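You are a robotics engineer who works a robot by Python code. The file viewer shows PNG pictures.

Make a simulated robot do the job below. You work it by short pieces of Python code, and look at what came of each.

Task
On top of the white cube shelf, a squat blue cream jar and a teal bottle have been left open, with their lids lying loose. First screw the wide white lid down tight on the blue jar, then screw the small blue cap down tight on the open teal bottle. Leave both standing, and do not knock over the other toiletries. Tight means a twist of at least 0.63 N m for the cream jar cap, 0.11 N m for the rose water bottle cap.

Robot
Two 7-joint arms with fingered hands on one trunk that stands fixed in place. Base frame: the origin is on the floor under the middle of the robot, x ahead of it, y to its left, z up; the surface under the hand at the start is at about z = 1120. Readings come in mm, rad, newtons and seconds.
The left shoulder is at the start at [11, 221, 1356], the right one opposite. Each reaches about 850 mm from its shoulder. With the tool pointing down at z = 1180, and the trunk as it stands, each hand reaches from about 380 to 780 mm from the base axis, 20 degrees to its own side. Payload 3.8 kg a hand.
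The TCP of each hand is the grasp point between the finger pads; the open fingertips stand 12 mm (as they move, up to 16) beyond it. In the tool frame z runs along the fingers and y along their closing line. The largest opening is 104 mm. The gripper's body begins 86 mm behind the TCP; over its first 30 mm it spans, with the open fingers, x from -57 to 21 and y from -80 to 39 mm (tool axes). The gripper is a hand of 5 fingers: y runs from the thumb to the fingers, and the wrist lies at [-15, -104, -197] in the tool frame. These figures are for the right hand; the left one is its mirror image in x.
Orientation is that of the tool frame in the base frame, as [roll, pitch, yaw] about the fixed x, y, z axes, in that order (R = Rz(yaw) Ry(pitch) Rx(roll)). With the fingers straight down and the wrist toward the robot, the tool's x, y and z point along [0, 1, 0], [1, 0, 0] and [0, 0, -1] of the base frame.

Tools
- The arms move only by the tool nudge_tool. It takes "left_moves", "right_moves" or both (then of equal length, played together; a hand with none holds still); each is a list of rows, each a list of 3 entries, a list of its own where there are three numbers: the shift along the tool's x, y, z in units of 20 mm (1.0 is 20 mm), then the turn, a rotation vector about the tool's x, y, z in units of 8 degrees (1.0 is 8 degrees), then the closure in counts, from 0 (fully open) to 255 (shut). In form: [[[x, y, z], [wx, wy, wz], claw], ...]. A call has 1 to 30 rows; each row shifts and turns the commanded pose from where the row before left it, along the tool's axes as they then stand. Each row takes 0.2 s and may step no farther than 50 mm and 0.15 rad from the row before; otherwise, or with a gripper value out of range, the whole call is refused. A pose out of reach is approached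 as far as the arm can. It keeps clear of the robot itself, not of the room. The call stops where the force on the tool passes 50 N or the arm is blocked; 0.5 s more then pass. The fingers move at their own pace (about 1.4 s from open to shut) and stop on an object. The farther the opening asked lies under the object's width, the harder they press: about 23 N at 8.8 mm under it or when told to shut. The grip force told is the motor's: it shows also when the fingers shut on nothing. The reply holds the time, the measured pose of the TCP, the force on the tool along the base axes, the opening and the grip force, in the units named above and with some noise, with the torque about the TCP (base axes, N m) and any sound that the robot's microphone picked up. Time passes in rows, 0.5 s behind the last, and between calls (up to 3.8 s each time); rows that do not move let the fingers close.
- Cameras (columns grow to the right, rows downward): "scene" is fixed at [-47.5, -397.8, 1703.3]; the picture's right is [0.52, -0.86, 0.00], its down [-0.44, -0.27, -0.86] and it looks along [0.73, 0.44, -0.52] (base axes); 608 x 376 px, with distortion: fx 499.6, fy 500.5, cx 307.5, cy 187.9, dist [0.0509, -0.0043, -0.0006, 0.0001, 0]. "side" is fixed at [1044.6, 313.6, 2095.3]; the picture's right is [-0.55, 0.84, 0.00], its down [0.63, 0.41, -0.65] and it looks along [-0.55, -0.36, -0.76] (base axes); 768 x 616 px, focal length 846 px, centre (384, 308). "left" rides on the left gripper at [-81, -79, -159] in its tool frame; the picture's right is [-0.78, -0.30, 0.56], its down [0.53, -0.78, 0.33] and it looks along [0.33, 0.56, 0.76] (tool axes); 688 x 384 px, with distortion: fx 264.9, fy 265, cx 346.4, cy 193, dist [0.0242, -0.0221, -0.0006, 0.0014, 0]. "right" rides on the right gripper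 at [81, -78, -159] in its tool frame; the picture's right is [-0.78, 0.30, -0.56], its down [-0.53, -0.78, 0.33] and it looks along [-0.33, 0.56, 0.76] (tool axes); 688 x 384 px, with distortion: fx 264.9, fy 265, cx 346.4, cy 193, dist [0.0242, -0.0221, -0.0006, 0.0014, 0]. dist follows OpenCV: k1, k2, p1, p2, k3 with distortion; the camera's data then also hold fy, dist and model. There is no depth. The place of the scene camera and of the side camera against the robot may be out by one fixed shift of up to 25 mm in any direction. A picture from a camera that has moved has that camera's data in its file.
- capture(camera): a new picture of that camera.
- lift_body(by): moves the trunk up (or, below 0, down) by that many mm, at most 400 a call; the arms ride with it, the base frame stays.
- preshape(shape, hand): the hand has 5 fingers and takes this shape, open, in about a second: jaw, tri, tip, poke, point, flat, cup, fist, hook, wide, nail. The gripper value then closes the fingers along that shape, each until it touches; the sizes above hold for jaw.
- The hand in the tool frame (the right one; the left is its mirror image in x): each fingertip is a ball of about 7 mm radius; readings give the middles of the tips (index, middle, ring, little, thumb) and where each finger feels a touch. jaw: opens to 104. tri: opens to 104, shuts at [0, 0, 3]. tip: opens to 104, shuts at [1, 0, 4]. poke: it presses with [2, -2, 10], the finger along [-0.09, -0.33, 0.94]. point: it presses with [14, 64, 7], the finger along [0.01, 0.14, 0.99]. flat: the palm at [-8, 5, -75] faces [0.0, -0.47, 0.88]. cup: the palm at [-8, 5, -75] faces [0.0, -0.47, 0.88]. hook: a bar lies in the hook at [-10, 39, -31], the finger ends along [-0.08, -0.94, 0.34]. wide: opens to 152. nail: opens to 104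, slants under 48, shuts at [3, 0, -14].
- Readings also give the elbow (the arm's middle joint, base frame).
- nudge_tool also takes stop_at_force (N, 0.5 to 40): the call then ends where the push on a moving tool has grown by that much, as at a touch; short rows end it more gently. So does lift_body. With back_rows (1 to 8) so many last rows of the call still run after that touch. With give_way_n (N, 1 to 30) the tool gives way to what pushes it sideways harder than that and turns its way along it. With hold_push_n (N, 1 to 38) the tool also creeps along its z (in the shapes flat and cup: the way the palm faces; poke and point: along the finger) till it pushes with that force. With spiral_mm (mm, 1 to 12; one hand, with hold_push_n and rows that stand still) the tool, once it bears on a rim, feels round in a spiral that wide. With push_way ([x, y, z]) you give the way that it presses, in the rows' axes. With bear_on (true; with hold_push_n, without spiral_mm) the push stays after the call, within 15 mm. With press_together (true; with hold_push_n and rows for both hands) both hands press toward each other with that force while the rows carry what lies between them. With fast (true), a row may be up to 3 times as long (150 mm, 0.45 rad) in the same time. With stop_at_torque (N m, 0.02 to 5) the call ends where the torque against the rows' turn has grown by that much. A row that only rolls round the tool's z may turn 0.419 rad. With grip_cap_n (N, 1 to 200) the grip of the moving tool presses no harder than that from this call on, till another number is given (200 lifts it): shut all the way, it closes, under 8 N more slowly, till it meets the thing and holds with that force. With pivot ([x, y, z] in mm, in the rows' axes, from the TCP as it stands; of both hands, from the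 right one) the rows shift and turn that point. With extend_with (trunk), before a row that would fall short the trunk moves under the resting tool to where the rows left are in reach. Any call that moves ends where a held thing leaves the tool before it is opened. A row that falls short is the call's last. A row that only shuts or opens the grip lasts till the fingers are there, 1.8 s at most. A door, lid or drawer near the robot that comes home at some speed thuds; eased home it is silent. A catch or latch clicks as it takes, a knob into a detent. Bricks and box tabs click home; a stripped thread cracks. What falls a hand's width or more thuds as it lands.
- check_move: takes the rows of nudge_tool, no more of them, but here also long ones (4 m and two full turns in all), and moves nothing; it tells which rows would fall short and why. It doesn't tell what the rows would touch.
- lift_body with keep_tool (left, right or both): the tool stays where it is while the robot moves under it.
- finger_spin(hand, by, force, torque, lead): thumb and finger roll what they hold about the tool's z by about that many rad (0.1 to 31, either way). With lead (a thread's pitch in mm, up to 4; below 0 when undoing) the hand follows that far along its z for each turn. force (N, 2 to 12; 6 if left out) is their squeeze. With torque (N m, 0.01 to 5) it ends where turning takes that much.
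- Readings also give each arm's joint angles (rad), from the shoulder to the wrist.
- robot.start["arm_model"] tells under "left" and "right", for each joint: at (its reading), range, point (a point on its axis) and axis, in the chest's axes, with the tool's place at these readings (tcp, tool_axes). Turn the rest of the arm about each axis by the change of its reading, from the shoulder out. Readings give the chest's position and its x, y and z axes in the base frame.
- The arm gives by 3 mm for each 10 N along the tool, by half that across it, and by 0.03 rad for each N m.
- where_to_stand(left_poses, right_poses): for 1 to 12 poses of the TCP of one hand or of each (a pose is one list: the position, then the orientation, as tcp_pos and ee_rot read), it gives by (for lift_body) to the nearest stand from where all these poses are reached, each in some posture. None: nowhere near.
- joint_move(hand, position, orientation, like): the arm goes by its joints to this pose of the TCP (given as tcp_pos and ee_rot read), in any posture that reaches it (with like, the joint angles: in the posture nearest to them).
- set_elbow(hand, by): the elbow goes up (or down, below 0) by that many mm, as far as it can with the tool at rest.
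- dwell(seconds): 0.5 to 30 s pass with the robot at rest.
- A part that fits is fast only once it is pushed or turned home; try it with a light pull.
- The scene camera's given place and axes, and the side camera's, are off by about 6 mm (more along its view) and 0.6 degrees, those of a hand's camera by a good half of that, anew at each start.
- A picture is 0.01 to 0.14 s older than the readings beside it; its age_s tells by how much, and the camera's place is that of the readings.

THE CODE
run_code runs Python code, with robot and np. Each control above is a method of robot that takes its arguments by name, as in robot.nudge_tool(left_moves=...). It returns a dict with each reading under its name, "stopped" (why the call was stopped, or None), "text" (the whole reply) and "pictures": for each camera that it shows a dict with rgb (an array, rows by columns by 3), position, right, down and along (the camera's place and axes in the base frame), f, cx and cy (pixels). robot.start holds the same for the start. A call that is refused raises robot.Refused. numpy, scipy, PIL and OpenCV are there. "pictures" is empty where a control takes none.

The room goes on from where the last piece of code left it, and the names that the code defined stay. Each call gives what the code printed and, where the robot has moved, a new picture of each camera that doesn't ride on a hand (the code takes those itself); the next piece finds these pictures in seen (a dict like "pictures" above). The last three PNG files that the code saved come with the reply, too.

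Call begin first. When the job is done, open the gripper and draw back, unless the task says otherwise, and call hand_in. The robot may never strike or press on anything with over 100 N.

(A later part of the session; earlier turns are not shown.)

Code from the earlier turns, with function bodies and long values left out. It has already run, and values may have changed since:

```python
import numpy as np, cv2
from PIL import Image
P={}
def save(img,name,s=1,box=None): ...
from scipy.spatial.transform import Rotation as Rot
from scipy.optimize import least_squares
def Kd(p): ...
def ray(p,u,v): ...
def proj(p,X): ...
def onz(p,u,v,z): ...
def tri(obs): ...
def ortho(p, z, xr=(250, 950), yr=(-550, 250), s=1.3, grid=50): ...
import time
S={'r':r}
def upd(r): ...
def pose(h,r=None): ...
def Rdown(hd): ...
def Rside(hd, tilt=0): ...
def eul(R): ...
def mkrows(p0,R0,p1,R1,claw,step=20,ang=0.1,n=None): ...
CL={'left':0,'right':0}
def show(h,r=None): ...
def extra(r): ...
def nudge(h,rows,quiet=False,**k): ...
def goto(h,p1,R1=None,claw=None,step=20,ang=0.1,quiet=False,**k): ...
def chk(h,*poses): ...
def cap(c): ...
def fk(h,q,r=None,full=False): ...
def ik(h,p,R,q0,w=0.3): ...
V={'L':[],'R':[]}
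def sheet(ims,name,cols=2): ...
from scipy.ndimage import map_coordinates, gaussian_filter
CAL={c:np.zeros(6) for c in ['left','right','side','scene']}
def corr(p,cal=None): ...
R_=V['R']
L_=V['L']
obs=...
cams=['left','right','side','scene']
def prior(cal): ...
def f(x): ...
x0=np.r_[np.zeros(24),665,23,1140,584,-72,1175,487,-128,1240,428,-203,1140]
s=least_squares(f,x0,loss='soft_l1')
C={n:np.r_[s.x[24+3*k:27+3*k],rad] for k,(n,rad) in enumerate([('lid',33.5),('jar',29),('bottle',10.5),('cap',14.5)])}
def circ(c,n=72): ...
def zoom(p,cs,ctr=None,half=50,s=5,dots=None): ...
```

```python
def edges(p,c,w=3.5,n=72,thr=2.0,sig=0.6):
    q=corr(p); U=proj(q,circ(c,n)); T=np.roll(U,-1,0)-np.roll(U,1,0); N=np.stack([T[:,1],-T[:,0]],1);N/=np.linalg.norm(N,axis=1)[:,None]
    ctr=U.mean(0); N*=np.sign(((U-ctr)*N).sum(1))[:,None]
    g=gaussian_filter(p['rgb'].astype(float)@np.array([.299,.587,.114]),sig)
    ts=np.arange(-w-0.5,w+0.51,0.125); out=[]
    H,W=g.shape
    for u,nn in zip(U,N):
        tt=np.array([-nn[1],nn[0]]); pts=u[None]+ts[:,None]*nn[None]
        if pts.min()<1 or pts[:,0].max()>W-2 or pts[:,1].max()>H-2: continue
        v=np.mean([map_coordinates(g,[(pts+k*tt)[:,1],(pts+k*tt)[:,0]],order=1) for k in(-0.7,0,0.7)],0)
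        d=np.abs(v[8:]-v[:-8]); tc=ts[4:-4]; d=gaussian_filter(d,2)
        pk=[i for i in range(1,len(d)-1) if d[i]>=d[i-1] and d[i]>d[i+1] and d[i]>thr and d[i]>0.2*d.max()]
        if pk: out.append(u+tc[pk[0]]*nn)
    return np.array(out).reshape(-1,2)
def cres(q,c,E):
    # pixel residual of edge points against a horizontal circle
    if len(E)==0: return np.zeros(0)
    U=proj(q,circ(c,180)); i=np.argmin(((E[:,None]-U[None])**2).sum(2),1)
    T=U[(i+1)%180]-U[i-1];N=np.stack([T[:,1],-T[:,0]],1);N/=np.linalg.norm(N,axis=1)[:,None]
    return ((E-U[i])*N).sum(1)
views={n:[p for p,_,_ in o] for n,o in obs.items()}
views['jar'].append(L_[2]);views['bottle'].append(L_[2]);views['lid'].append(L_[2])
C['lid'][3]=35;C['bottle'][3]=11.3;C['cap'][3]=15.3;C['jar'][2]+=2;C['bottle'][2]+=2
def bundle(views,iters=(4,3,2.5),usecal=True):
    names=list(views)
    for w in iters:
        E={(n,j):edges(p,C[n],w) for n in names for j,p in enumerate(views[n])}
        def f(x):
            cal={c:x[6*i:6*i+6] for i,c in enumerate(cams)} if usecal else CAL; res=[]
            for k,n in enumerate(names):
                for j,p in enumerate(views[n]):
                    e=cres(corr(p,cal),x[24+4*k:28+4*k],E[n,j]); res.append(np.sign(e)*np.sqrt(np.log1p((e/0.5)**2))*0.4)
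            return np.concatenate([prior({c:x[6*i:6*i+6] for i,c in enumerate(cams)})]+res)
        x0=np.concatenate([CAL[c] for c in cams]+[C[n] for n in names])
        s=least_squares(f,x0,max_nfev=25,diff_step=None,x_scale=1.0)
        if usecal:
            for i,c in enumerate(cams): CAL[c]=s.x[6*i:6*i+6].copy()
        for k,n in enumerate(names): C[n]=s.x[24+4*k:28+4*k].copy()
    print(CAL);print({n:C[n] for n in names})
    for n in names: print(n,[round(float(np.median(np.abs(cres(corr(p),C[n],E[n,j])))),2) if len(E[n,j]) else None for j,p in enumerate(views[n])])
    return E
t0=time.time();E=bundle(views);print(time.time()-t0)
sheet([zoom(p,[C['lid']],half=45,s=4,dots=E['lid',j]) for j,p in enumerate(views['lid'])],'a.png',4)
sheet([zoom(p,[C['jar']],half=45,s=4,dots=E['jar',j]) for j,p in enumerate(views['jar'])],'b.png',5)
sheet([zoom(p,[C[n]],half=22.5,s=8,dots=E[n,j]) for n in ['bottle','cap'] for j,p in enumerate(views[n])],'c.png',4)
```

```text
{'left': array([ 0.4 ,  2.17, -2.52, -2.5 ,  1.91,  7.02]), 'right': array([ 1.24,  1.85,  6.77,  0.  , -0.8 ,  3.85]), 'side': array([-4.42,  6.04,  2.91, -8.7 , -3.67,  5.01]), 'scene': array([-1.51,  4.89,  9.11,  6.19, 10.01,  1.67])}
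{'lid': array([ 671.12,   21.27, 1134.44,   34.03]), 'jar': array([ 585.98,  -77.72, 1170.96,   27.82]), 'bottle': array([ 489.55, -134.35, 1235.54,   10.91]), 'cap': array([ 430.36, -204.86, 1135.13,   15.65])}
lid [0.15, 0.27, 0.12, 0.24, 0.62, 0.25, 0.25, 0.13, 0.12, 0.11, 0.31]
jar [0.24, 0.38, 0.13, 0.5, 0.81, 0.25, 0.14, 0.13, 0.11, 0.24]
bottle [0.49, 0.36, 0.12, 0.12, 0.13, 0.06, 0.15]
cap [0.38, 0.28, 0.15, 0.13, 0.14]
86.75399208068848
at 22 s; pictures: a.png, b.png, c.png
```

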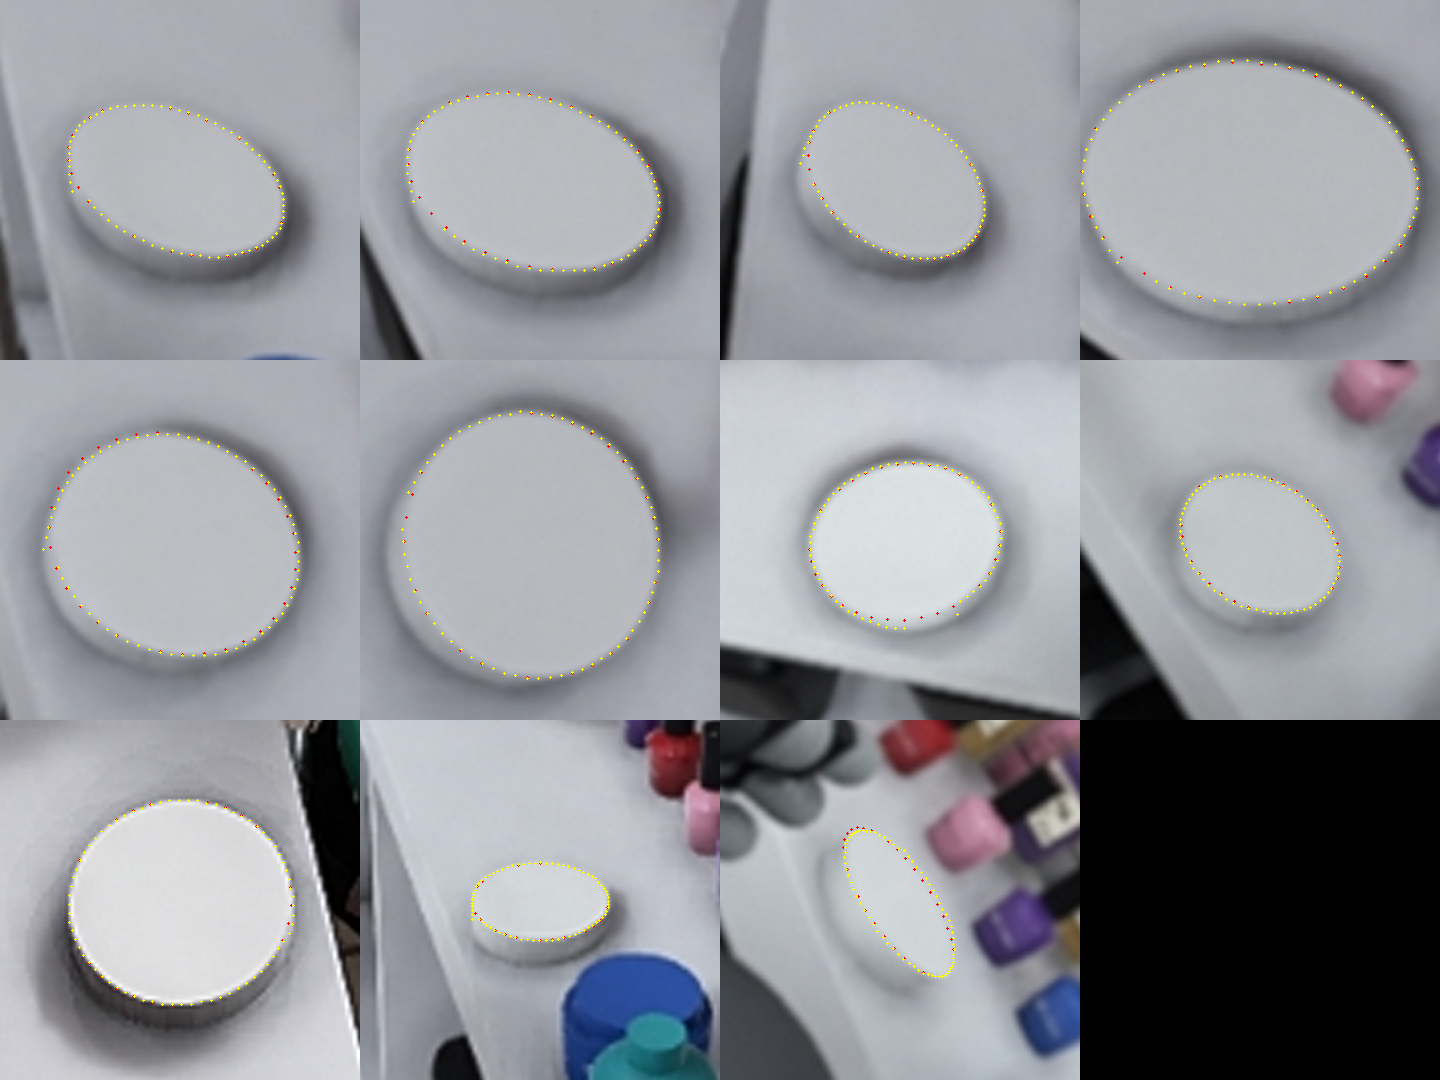

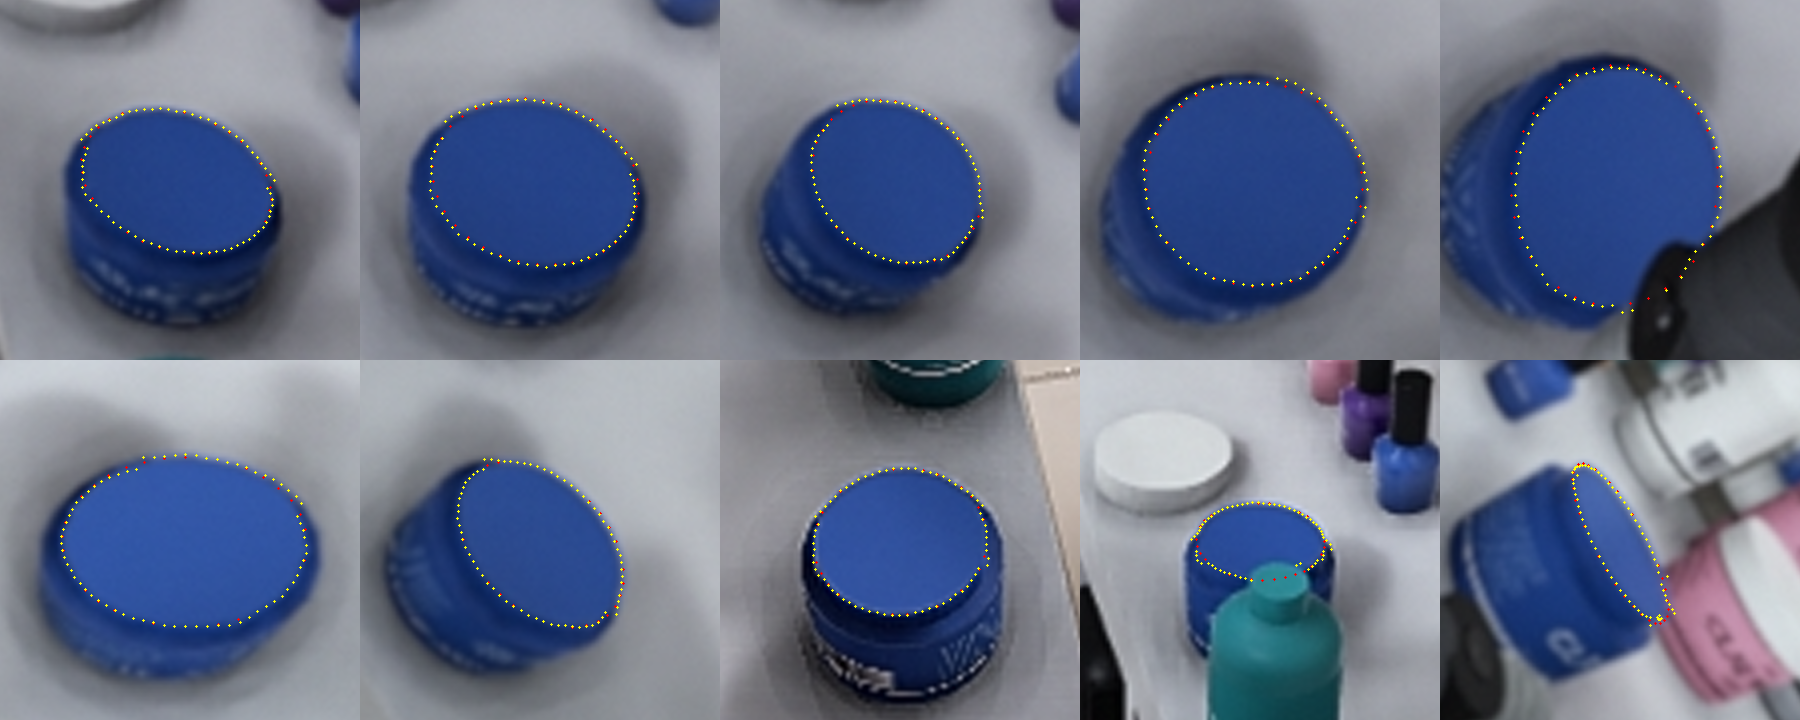

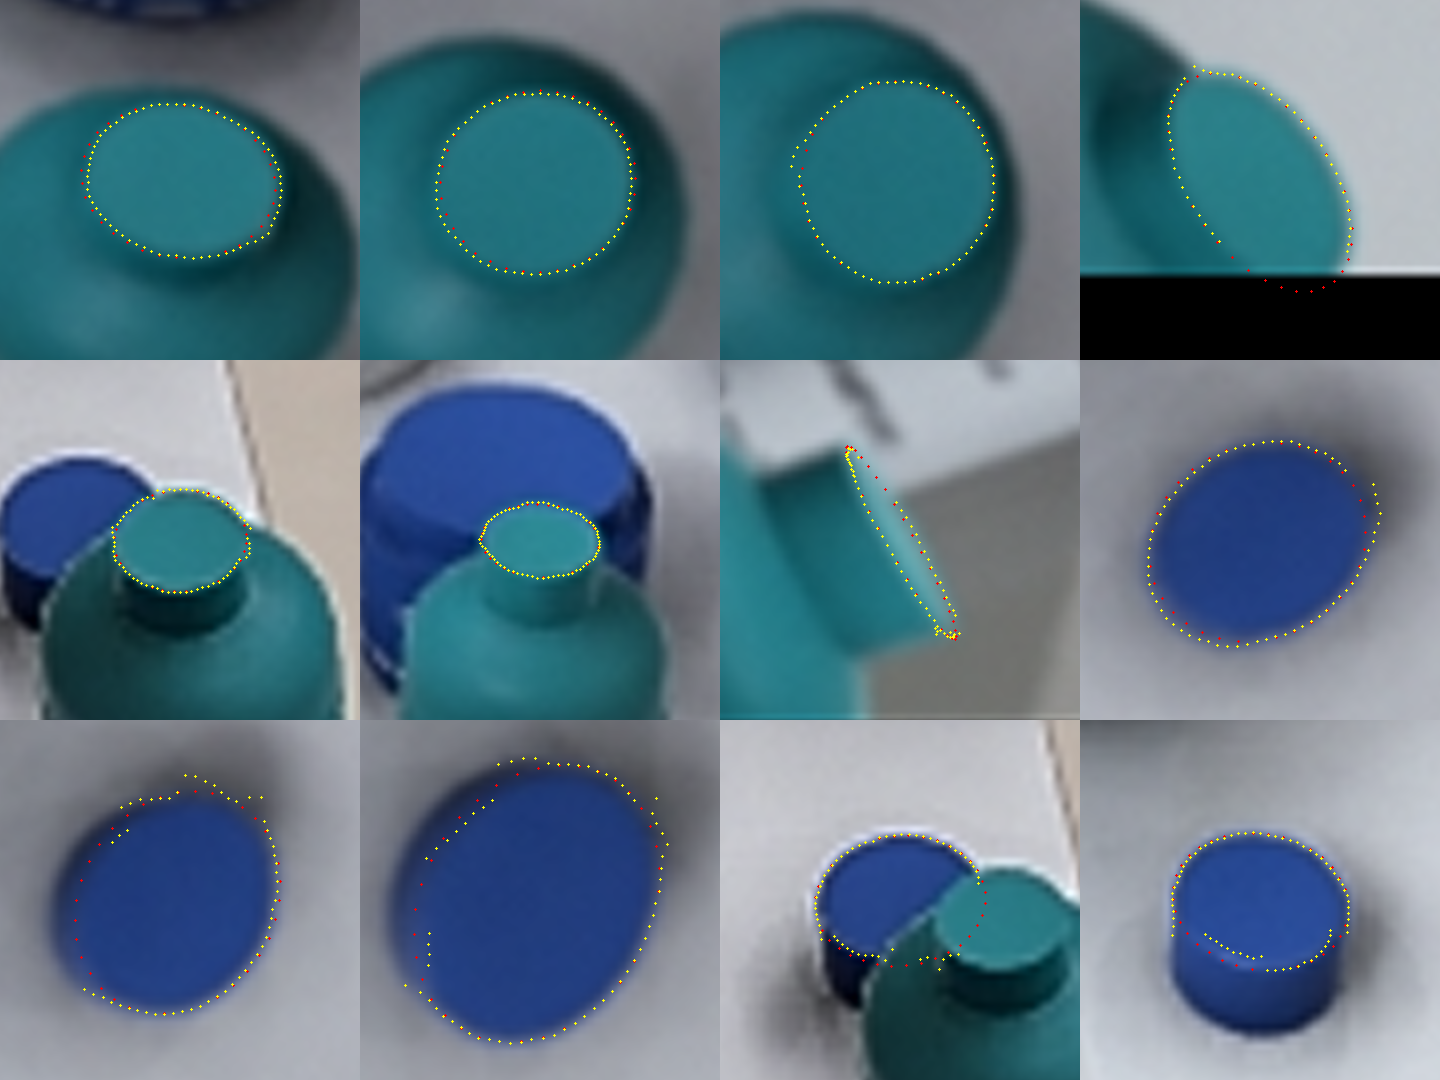

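```python
def tips(h,base=False):
    t=np.array(S['r'][h+'_fingertips'])
    if base:
        p,R=pose(h); t=t@R.T+p
    return t
def settle(s=0.5): return upd(robot.dwell(seconds=s))
def fine(h,p,R=None,n=2,tol=0.4,**k):
    for i in range(n):
        p0,R0=pose(h)
        if np.linalg.norm(p0-p)<tol and (R is None or np.linalg.norm(Rot.from_matrix(R0.T@R).as_rotvec())<0.004): break
        goto(h,p,R,step=5,quiet=True,**k)
    show(h)
goto('right',(671,21.3,1170),Rdown(10),claw=42,step=10)
fine('right',np.array([671,21.3,1170]),Rdown(10))
settle();print(tips('right'),S['r']['right_joint angles'],S['r']['right_elbow'])
pr=cap('right');pl=cap('left');V['R'].append(pr)
sheet([zoom(pr,[C['lid']],half=120,s=3),zoom(pl,[C['lid']],half=120,s=3)],'a.png')
```

```text
right t 24.3 p [ 671.    21.2 1168.3] hd_y 10.3 z [0.003, -0.003, -1.0] F [-0.1, -0.6, 0.4] T [0.04, 0.0, 0.0] w 88.0 g 0.0 stop None
   | right joints allow a turn about the tool's z of: [0.524, -0.175]
right t 25.4 p [ 671.1   22.  1171.2] hd_y 10.2 z [0.002, -0.005, -1.0] F [-0.4, 0.6, 1.1] T [-0.04, -0.03, -0.02] w 88.0 g 0.1 stop None
[[  8.8  50.    4. ]
 [ -9.2  50.1   4.4]
 [-25.3  -7.5 -55.3]
 [-35.7  -7.8 -60.5]
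 [  0.6 -52.4   2.7]] [1.573, 0.042, -1.504, 0.757, -1.983, 1.068, -2.52] [302.6, -204.0, 1356.8]
at 26 s; pictures: scene, side, a.png
```

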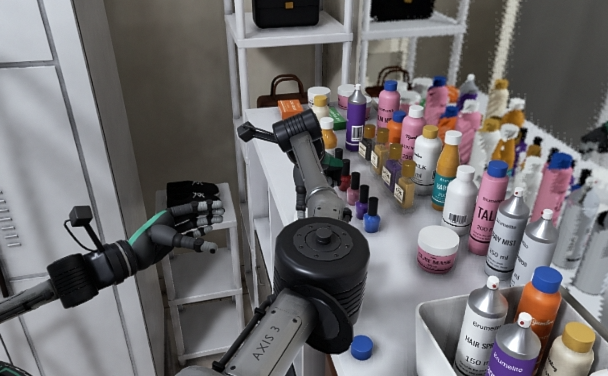

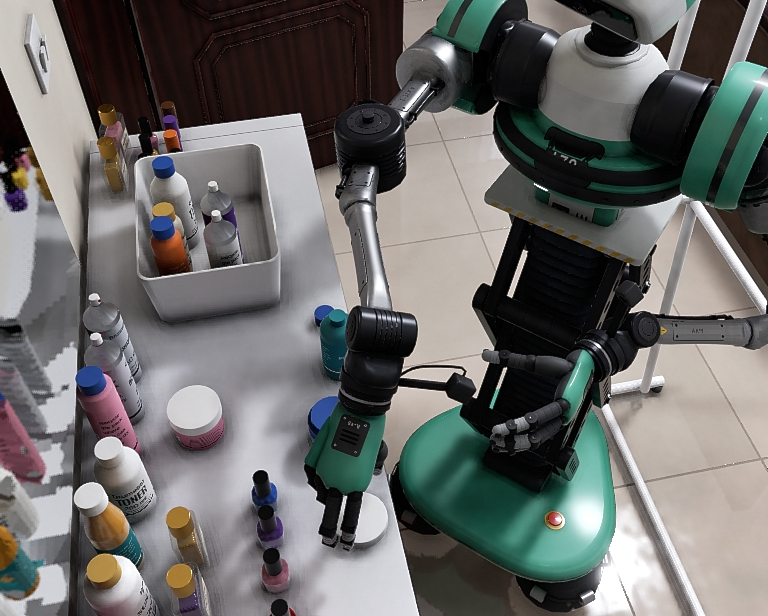

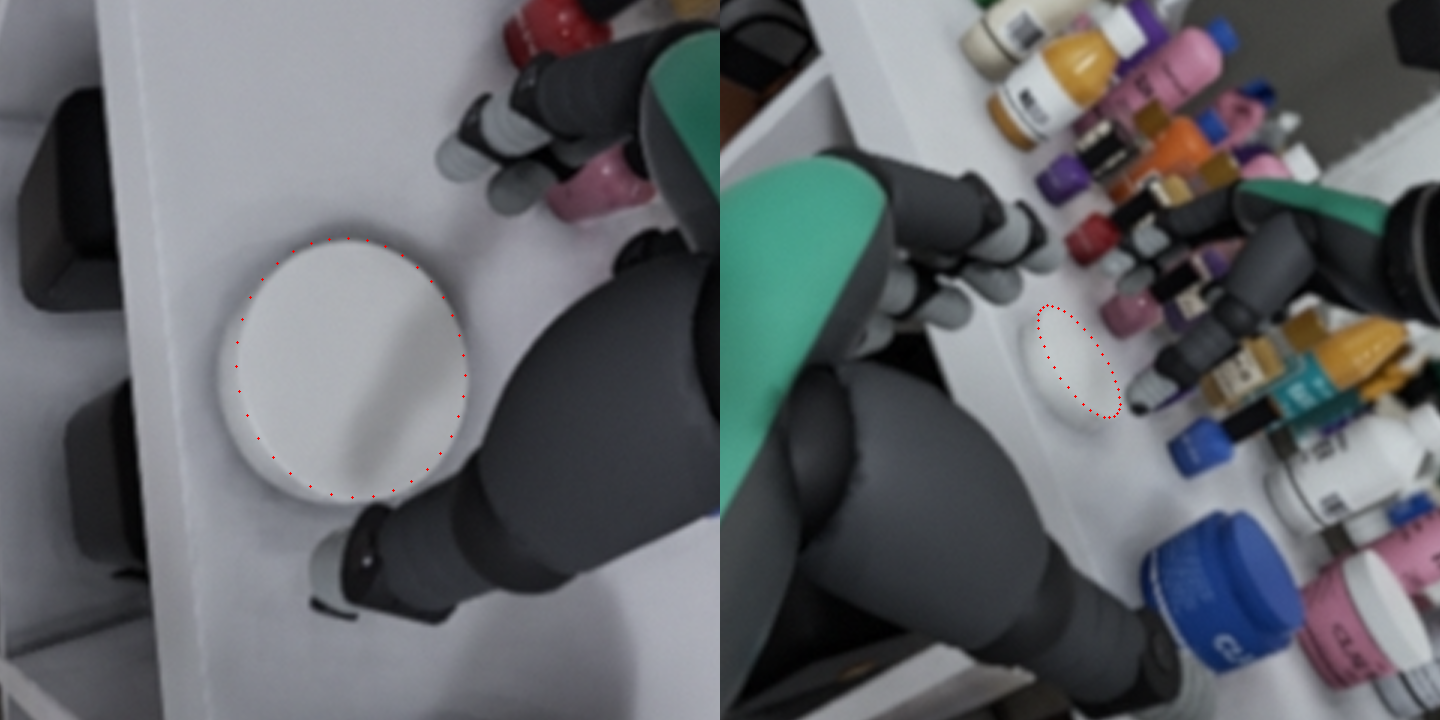

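```python
goto('right',(671.3,21.3,1140),Rdown(10),step=8)
p,R=pose('right')
r=goto('right',(671.3,21.3,1126),Rdown(10),step=1.0,stop_at_force=3)
settle();show('right');print(tips('right',True))
pr=cap('right');pl=cap('left')
sheet([zoom(pr,[C['lid']],half=120,s=3),zoom(pl,[C['lid']],half=60,s=6)],'a.png')
```

```text
right t 27.1 p [ 672.    20.3 1139.4] hd_y 9.7 z [-0.004, 0.003, -1.0] F [-0.1, 0.3, 0.6] T [0.01, 0.03, -0.01] w 88.0 g 0.1 stop None
   | right joints allow a turn about the tool's z of: [0.524, -0.349]
right t 29.9 p [ 671.5   22.3 1132. ] hd_y 10.2 z [0.003, -0.002, -1.0] F [0.5, -0.1, 2.0] T [0.0, -0.06, 0.0] w 87.8 g 0.1 stop stopped in row 12 (right hand): the force on the tool changed by as much as was asked; the commanded pose now lies on the row's line, as far along as the tool got
   | right_touch: [-, [-10.1, 51.6, 11.3], -, -, -]
   | right joints allow a turn about the tool's z of: [0.524, -0.349]
   | stopped in row 12 (right hand): the force on the tool changed by as much as was asked; the commanded pose now lies on the row's line, as far along as the tool got
right t 30.4 p [ 670.5   21.6 1132.2] hd_y 10.2 z [0.003, -0.002, -1.0] F [-0.1, 0.0, 2.0] T [-0.01, -0.18, -0.05] w 88.6 g 0.0 stop None
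[[ 718.18   39.07 1128.31]
 [ 721.3    21.04 1128.55]
 [ 667.42   -4.54 1187.53]
 [ 668.94  -14.82 1192.75]
 [ 618.82   12.95 1129.36]]
at 30 s; pictures: scene, side, a.png
```

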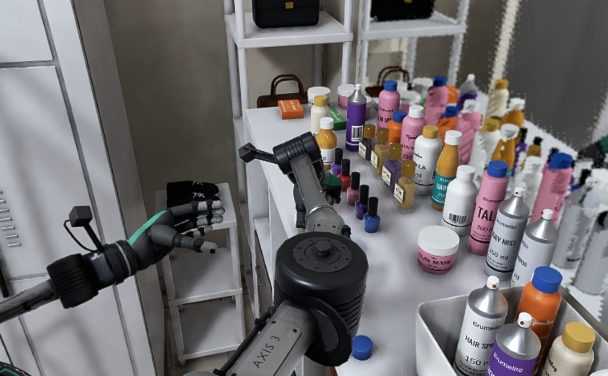

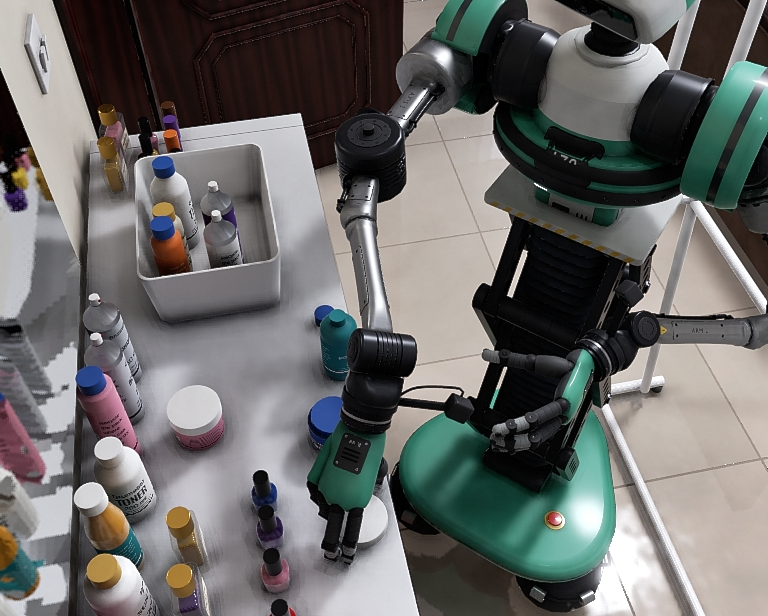

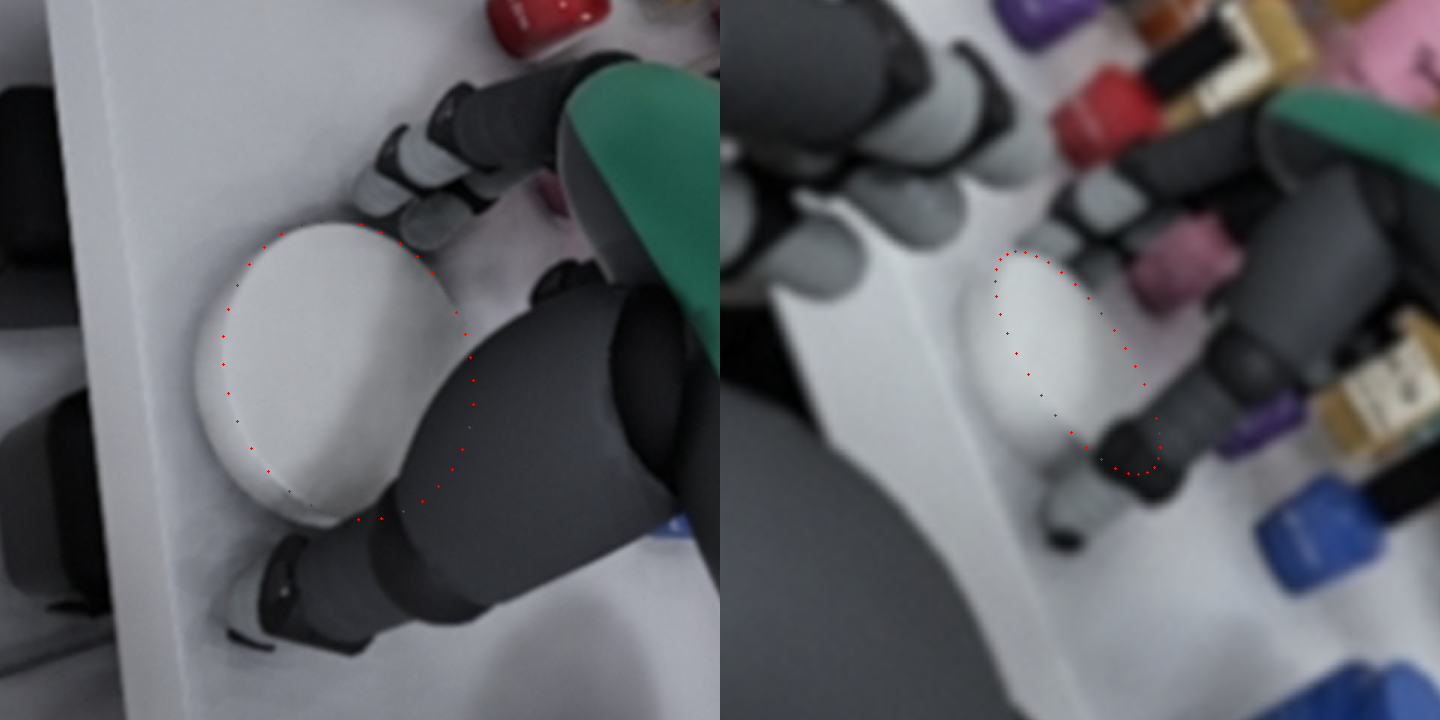

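```python
def mv(h,d=(0,0,0),w=(0,0,0),n=1,claw=None,**k):
    # d: base-frame shift (mm), w: tool-frame turn (deg)
    p,R=pose(h); claw=CL[h] if claw is None else claw
    rows=mkrows(p,R,p+np.array(d,float),R@Rot.from_rotvec(np.radians(w)).as_matrix(),claw,n=n)
    return nudge(h,rows,**k)
def grip(h,c,n=1,**k): return nudge(h,[[[0,0,0],[0,0,0],int(c)]]*n,**k)
mv('right',(0,0,1.3))
grip('right',255,n=2,grip_cap_n=12)
print(tips('right'))
pr=cap('right');pl=cap('left')
sheet([zoom(pr,[C['lid']],half=120,s=3),zoom(pl,[C['lid']],half=60,s=6)],'a.png')
```

```text
right t 31.3 p [ 671.8   21.8 1133.1] hd_y 10.2 z [-0.0, -0.001, -1.0] F [-0.6, -0.3, 0.5] T [0.03, 0.0, 0.0] w 87.4 g 0.0 stop None
   | right joints allow a turn about the tool's z of: [0.524, -0.349]
right t 33.1 p [ 671.3   21.7 1133.4] hd_y 10.2 z [-0.0, -0.001, -1.0] F [-0.6, 0.5, 0.7] T [0.0, -0.01, -0.04] w 60.9 g 11.8 stop None
   | left_mean force: [-0.07, -0.03, 0.02]
   | right_mean force: [0.11, -0.11, 0.06]
   | right_touch: [[8.2, 29.3, 3.5], [-7.1, 30.5, 3.7], -, -, [1.3, -36.2, 1.8]]
   | right joints allow a turn about the tool's z of: [0.524, -0.349]
[[  8.7  34.4   4.3]
 [ -8.9  34.6   4.1]
 [-24.7  -7.4 -59.5]
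 [-35.5  -7.2 -65.1]
 [  0.4 -41.3   2.5]]
at 33 s; pictures: scene, side, a.png
```

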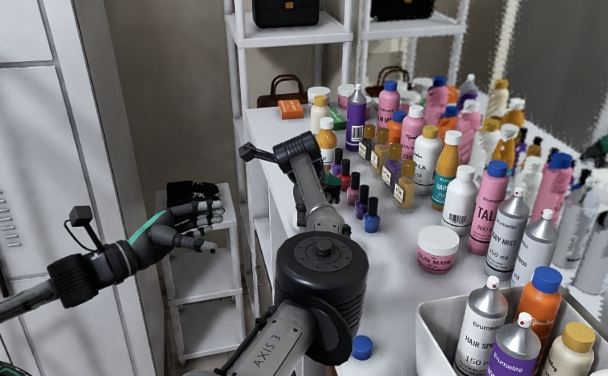

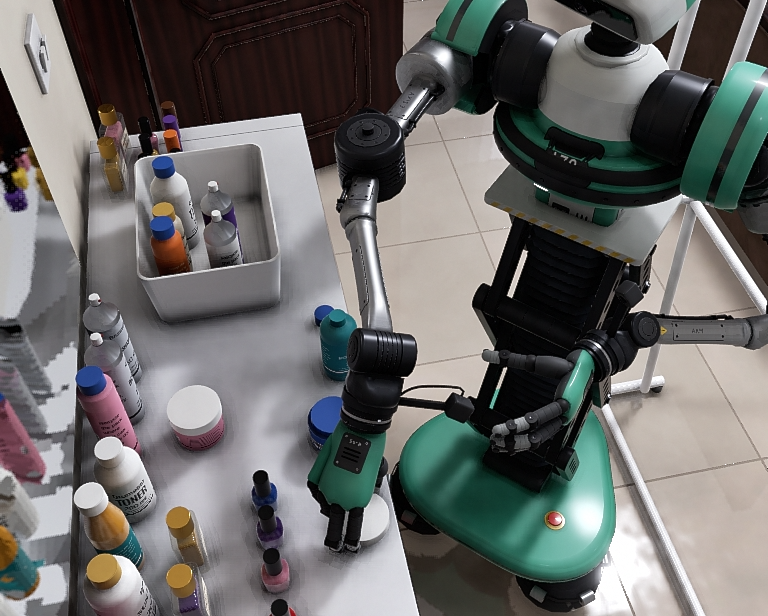

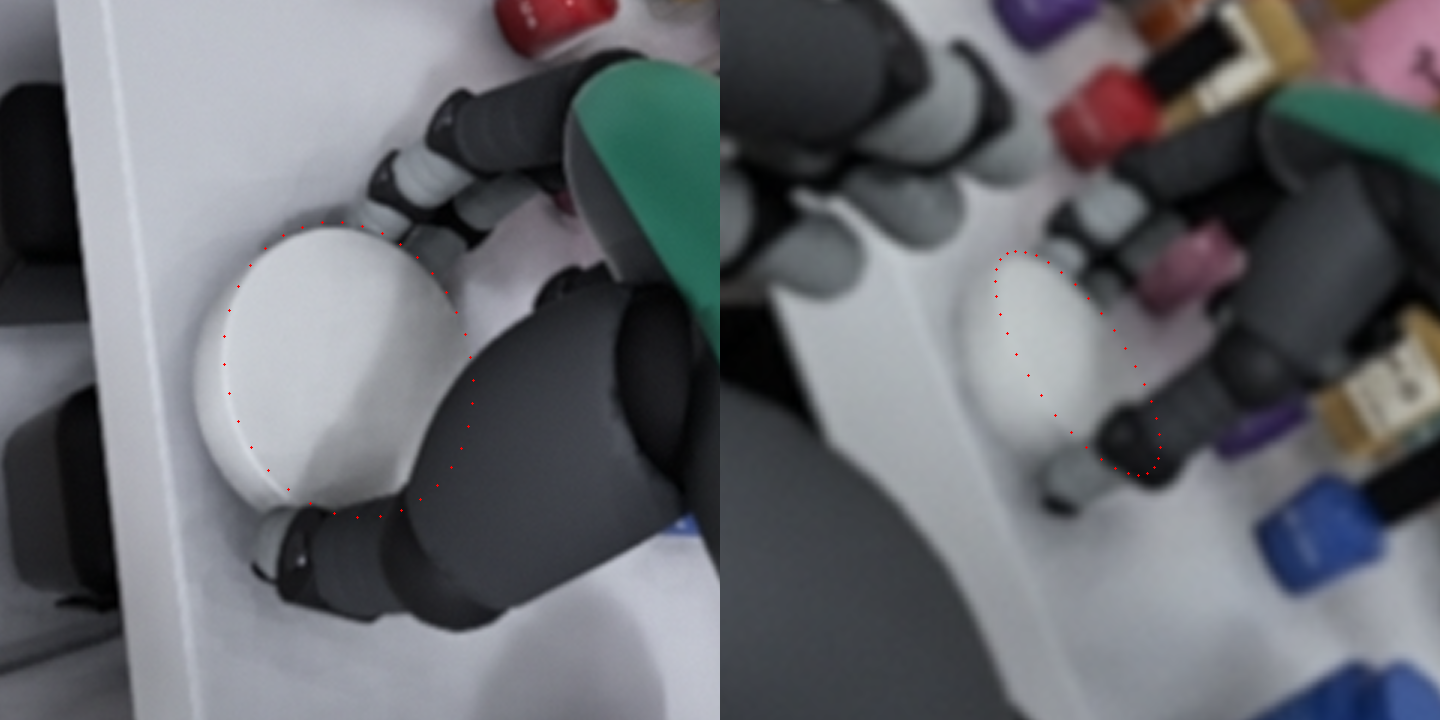

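```python
mv('right',(0,0,20),n=5)
mv('right',(0,0,50),n=5)
settle();print(tips('right'))
pr=cap('right');pl=cap('left');ps=cap('side')
def fitc(ps_,c0,free=(0,1),w=(4,2.5),**k):
    c=np.array(c0,float)
    for ww in w:
        Es=[edges(p,c,ww,**k) for p in ps_];qs=[corr(p) for p in ps_]
        def f(x):
            cc=c.copy();cc[list(free)]=x
            return np.concatenate([cres(q,cc,E_) for q,E_ in zip(qs,Es)])
        s=least_squares(f,c[list(free)],loss='cauchy',f_scale=0.4); c[list(free)]=s.x
    return c,Es,float(np.median(np.abs(s.fun)))
p,R=pose('right');c0=np.r_[p+R@[-1,-2.7,-1.3],34.0]
for fr in [(0,1),(0,1,2)]:
    c,Es,e=fitc([pr],c0,fr);print(c,e,R.T@(c[:3]-p))
c2,Es2,e=fitc([pr,pl,ps],c0,(0,1,2));print(c2,e,R.T@(c2[:3]-p))
sheet([zoom(v,[c2],half=h_,s=300/h_,dots=E_) for v,E_,h_ in zip([pr,pl,ps],Es2,[75,50,50])],'a.png',3)
```

```text
right t 34.6 p [ 671.9   20.3 1154.1] hd_y 10.2 z [-0.0, -0.001, -1.0] F [0.8, -0.3, -0.1] T [-0.01, 0.04, -0.04] w 60.9 g 12.2 stop None
   | right_touch: [[7.5, 29.9, 3.8], [-6.5, 29.6, 4.8], -, -, [1.0, -35.4, 2.5]]
   | right joints allow a turn about the tool's z of: [0.524, -0.349]
right t 36.1 p [ 671.    21.6 1203.6] hd_y 10.2 z [-0.0, -0.001, -1.0] F [0.4, -0.2, 0.4] T [0.02, 0.0, -0.04] w 60.9 g 12.2 stop None
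   | right_touch: [[7.3, 29.8, 4.4], [-7.1, 30.2, 4.4], -, -, [1.2, -35.8, 2.0]]
   | right joints allow a turn about the tool's z of: [0.524, -0.175]
[[  8.7  34.4   4.3]
 [ -9.2  35.    4. ]
 [-24.8  -6.  -65.4]
 [-36.8  -5.2 -71.5]
 [  0.4 -41.3   2.5]]
[ 670.6    19.61 1204.8    34.  ] 0.2573604917720494 [-1.87 -0.85 -1.3 ]
[ 671.34   19.44 1203.49   34.  ] 0.2262429737460399 [-2.17 -0.14  0.01]
[ 668.44   20.67 1206.73   34.  ] 0.5876003834453948 [-0.45 -2.78 -3.22]
at 37 s; pictures: scene, side, a.png
```

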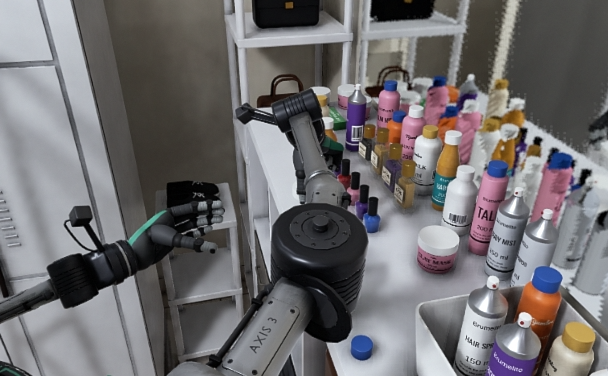

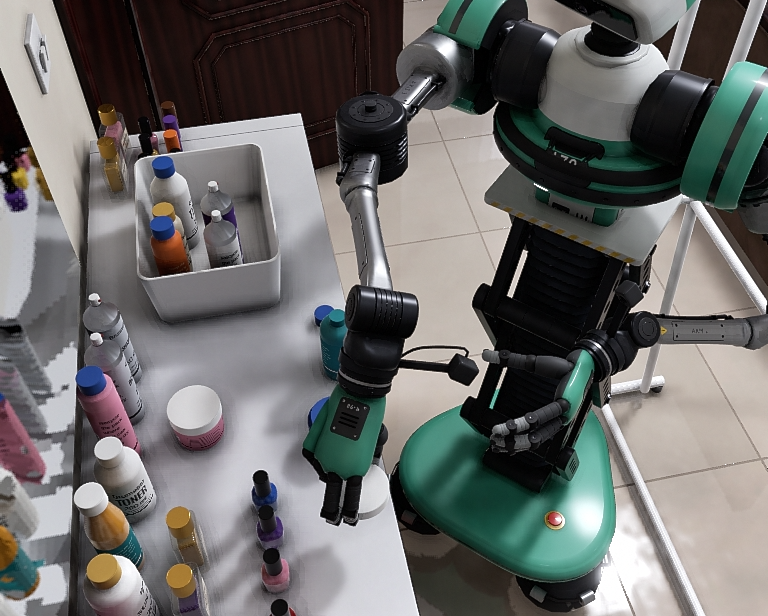

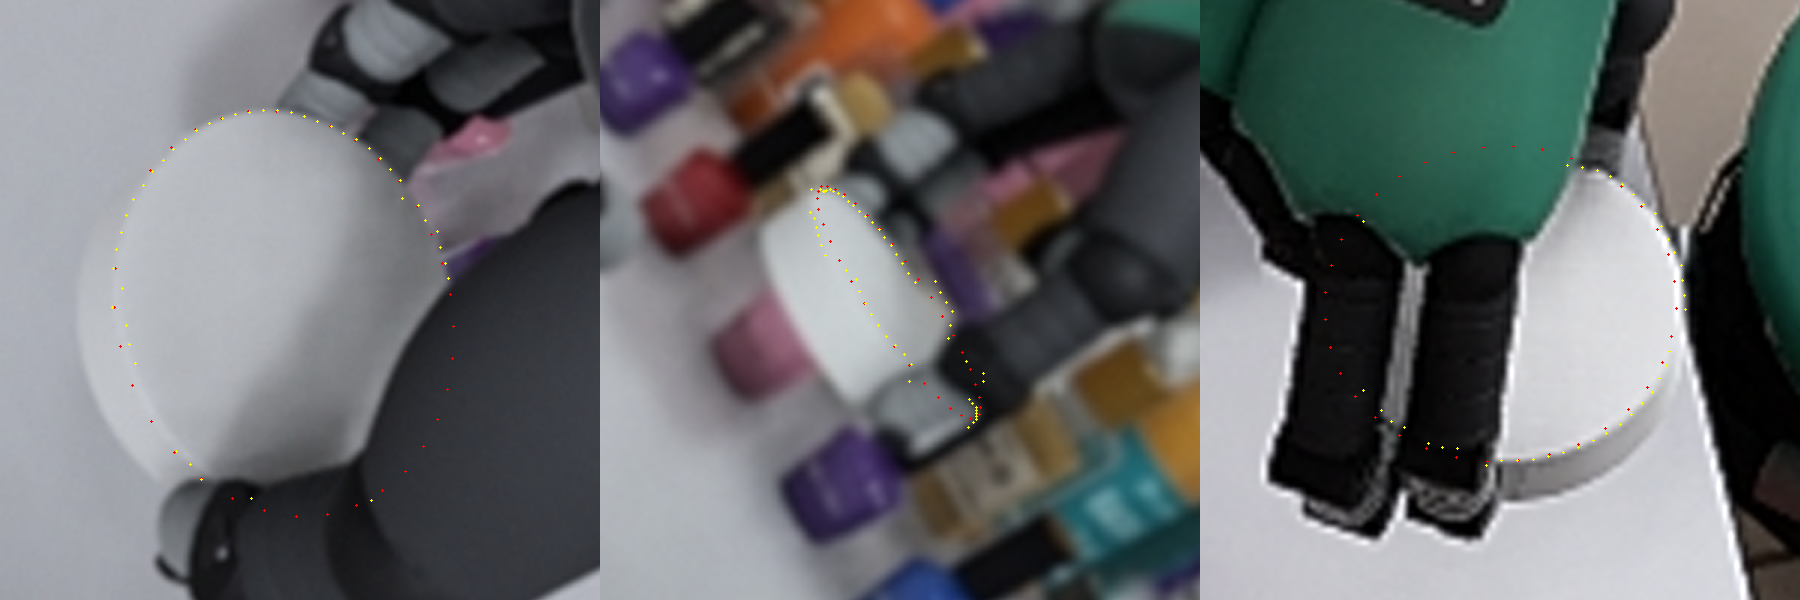

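```python
LO=np.array([-1.0,-2.2,0])
J=C['jar'][:2].copy()
def over(xy,z,hd,off): R=Rdown(hd); return np.r_[xy,z]-R@off,R
goto('right',*over(J,1205,22,LO),step=10)
goto('left',(495,55,1140),Rside(-55),step=10)
goto('right',*over(J,1190,22,LO),step=4)
fine('right',*over(J,1190,22,LO),n=1)
settle();print(S['r']['right_joint angles'],S['r']['left_joint angles'])
def look(cs,hs=(75,60,50,50),name='a.png',ctr=None):
    ims=[];out={}
    for c,h_ in zip(['right','left','side','scene'],hs):
        v=cap(c);out[c]=v;ims.append(zoom(v,cs,half=h_,s=350/h_,ctr=None if ctr is None else proj(corr(v),ctr)[0]))
    sheet(ims,name,2);return out
p,R=pose('right');lc=p+R@LO
W=look([C['jar'],np.r_[lc[:2],p[2]+2.5,34],np.r_[lc[:2],p[2]-12.3,34]])
```

```text
right t 39.8 p [ 588.6  -74.9 1204.8] hd_y 22.0 z [-0.0, -0.003, -1.0] F [0.1, -0.2, -0.3] T [0.01, -0.03, 0.0] w 60.9 g 12.2 stop None
   | right_touch: [[8.6, 31.0, 4.5], [-7.3, 30.2, 3.9], -, -, [1.1, -36.2, 2.3]]
   | right joints allow a turn about the tool's z of: [1.92, -0.175]
left t 42.1 p [ 494.4   55.7 1139.7] hd_y 35.0 z [0.574, -0.819, -0.003] F [0.5, 0.1, 0.4] T [0.02, -0.03, 0.0] w 100.8 g 0.0 stop None
   | right_touch: [[8.1, 29.7, 4.1], [-6.9, 29.8, 4.3], -, -, [1.7, -35.7, 2.5]]
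   | left joints allow a turn about the tool's z of: [0.524, -2.269]
right t 43.3 p [ 587.   -77.6 1190.8] hd_y 22.0 z [-0.001, -0.002, -1.0] F [0.5, 0.3, 0.5] T [-0.03, 0.0, 0.02] w 60.9 g 11.5 stop None
   | right_touch: [[8.2, 29.1, 3.5], [-6.8, 29.7, 3.7], -, -, [0.4, -35.7, 1.3]]
   | right joints allow a turn about the tool's z of: [1.92, -0.175]
right t 44.0 p [ 586.7  -75.1 1189.8] hd_y 22.0 z [-0.001, -0.002, -1.0] F [0.0, -0.3, 0.6] T [-0.01, -0.01, -0.02] w 60.9 g 11.8 stop None
[1.574, 0.606, -1.477, 1.496, -1.913, 1.108, -2.569] [-0.065, 0.424, -0.447, 2.063, -0.552, -0.353, 2.447]
at 45 s; pictures: scene, side, a.png
```

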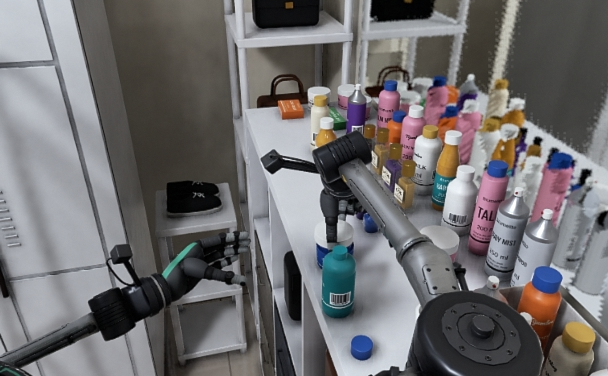

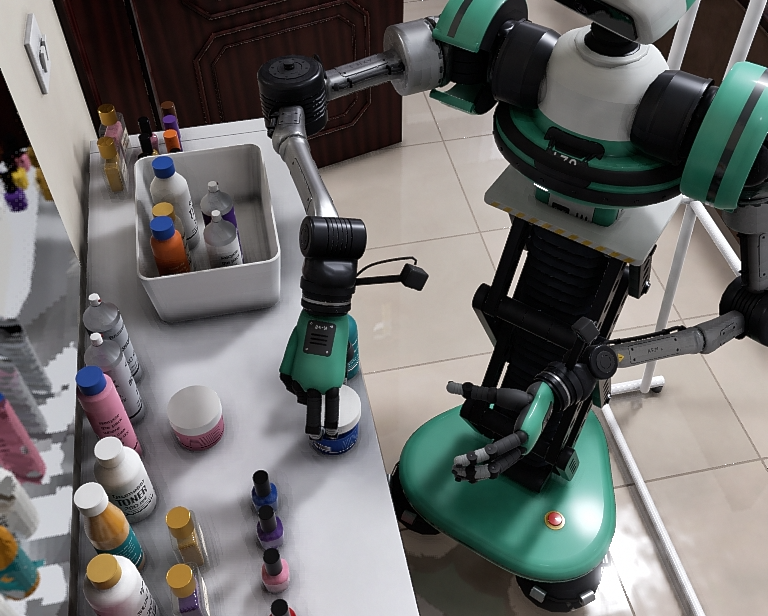

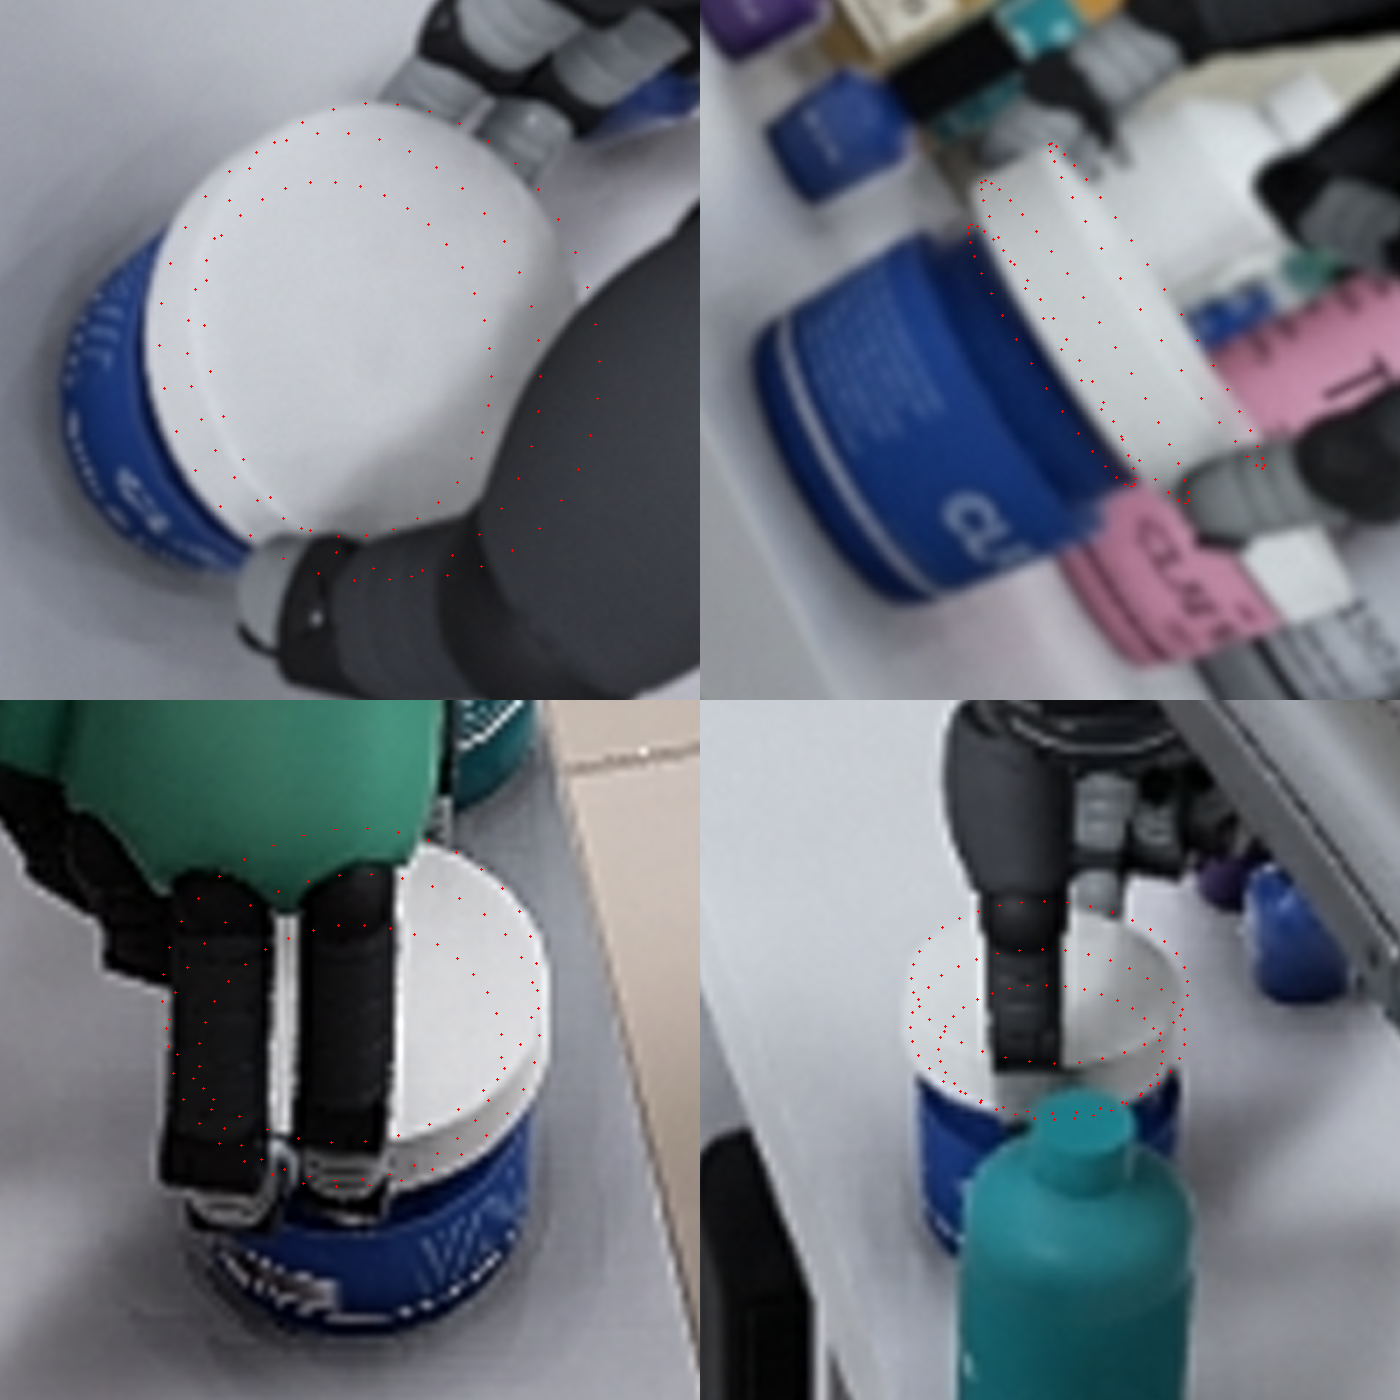

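```python
LO=np.array([0.3,-2.2,0])
pt,Rt=over(J,1186,22,LO);print(pt)
goto('right',pt,Rt,step=2)
pt,Rt=over(J,1170,22,LO)
r=goto('right',pt,Rt,step=0.8,stop_at_force=3)
r=grip('right',255,n=3)
p,R=pose('right');lc=p+R@LO;print(lc)
W=look([C['jar'],np.r_[lc[:2],p[2]+2.5,34],np.r_[lc[:2],p[2]-12.3,34]])
```

```text
[ 588.13  -77.17 1186.  ]
right t 45.5 p [ 590.1  -76.3 1185.6] hd_y 22.0 z [0.001, 0.011, -1.0] F [0.6, 0.3, 0.6] T [0.02, -0.02, 0.02] w 60.9 g 11.5 stop None
   | right_touch: [[8.6, 30.2, 4.2], [-6.6, 30.4, 3.9], -, -, [1.2, -35.8, 2.2]]
   | right joints allow a turn about the tool's z of: [1.92, -0.175]
right t 48.4 p [ 589.1  -77.  1179.7] hd_y 22.0 z [0.007, 0.001, -1.0] F [0.6, -0.9, 1.2] T [-0.01, 0.02, 0.03] w 60.3 g 11.6 stop stopped in row 12 (right hand): the force on the tool changed by as much as was asked; the commanded pose now lies on the row's line, as far along as the tool got
   | right_touch: [[6.3, 29.7, 4.3], [-6.3, 29.6, 4.1], -, -, [1.6, -35.5, 2.1]]
   | right joints allow a turn about the tool's z of: [1.92, -0.175]
   | stopped in row 12 (right hand): the force on the tool changed by as much as was asked; the commanded pose now lies on the row's line, as far along as the tool got
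right t 49.7 p [ 589.1  -76.8 1179.7] hd_y 22.0 z [0.008, 0.003, -1.0] F [-0.1, 0.7, 2.9] T [0.0, 0.01, -0.01] w 59.8 g 12.0 stop None
   | left_mean force: [0.04, -0.05, 0.18]
   | right_mean force: [-0.04, -0.4, 1.42]
   | right_touch: [[8.3, 30.3, 4.1], [-7.2, 30.0, 4.8], -, -, [1.3, -36.3, 2.5]]
   | right joints allow a turn about the tool's z of: [1.92, -0.175]
[ 586.95  -77.34 1179.68]
at 50 s; pictures: scene, side, a.png
```

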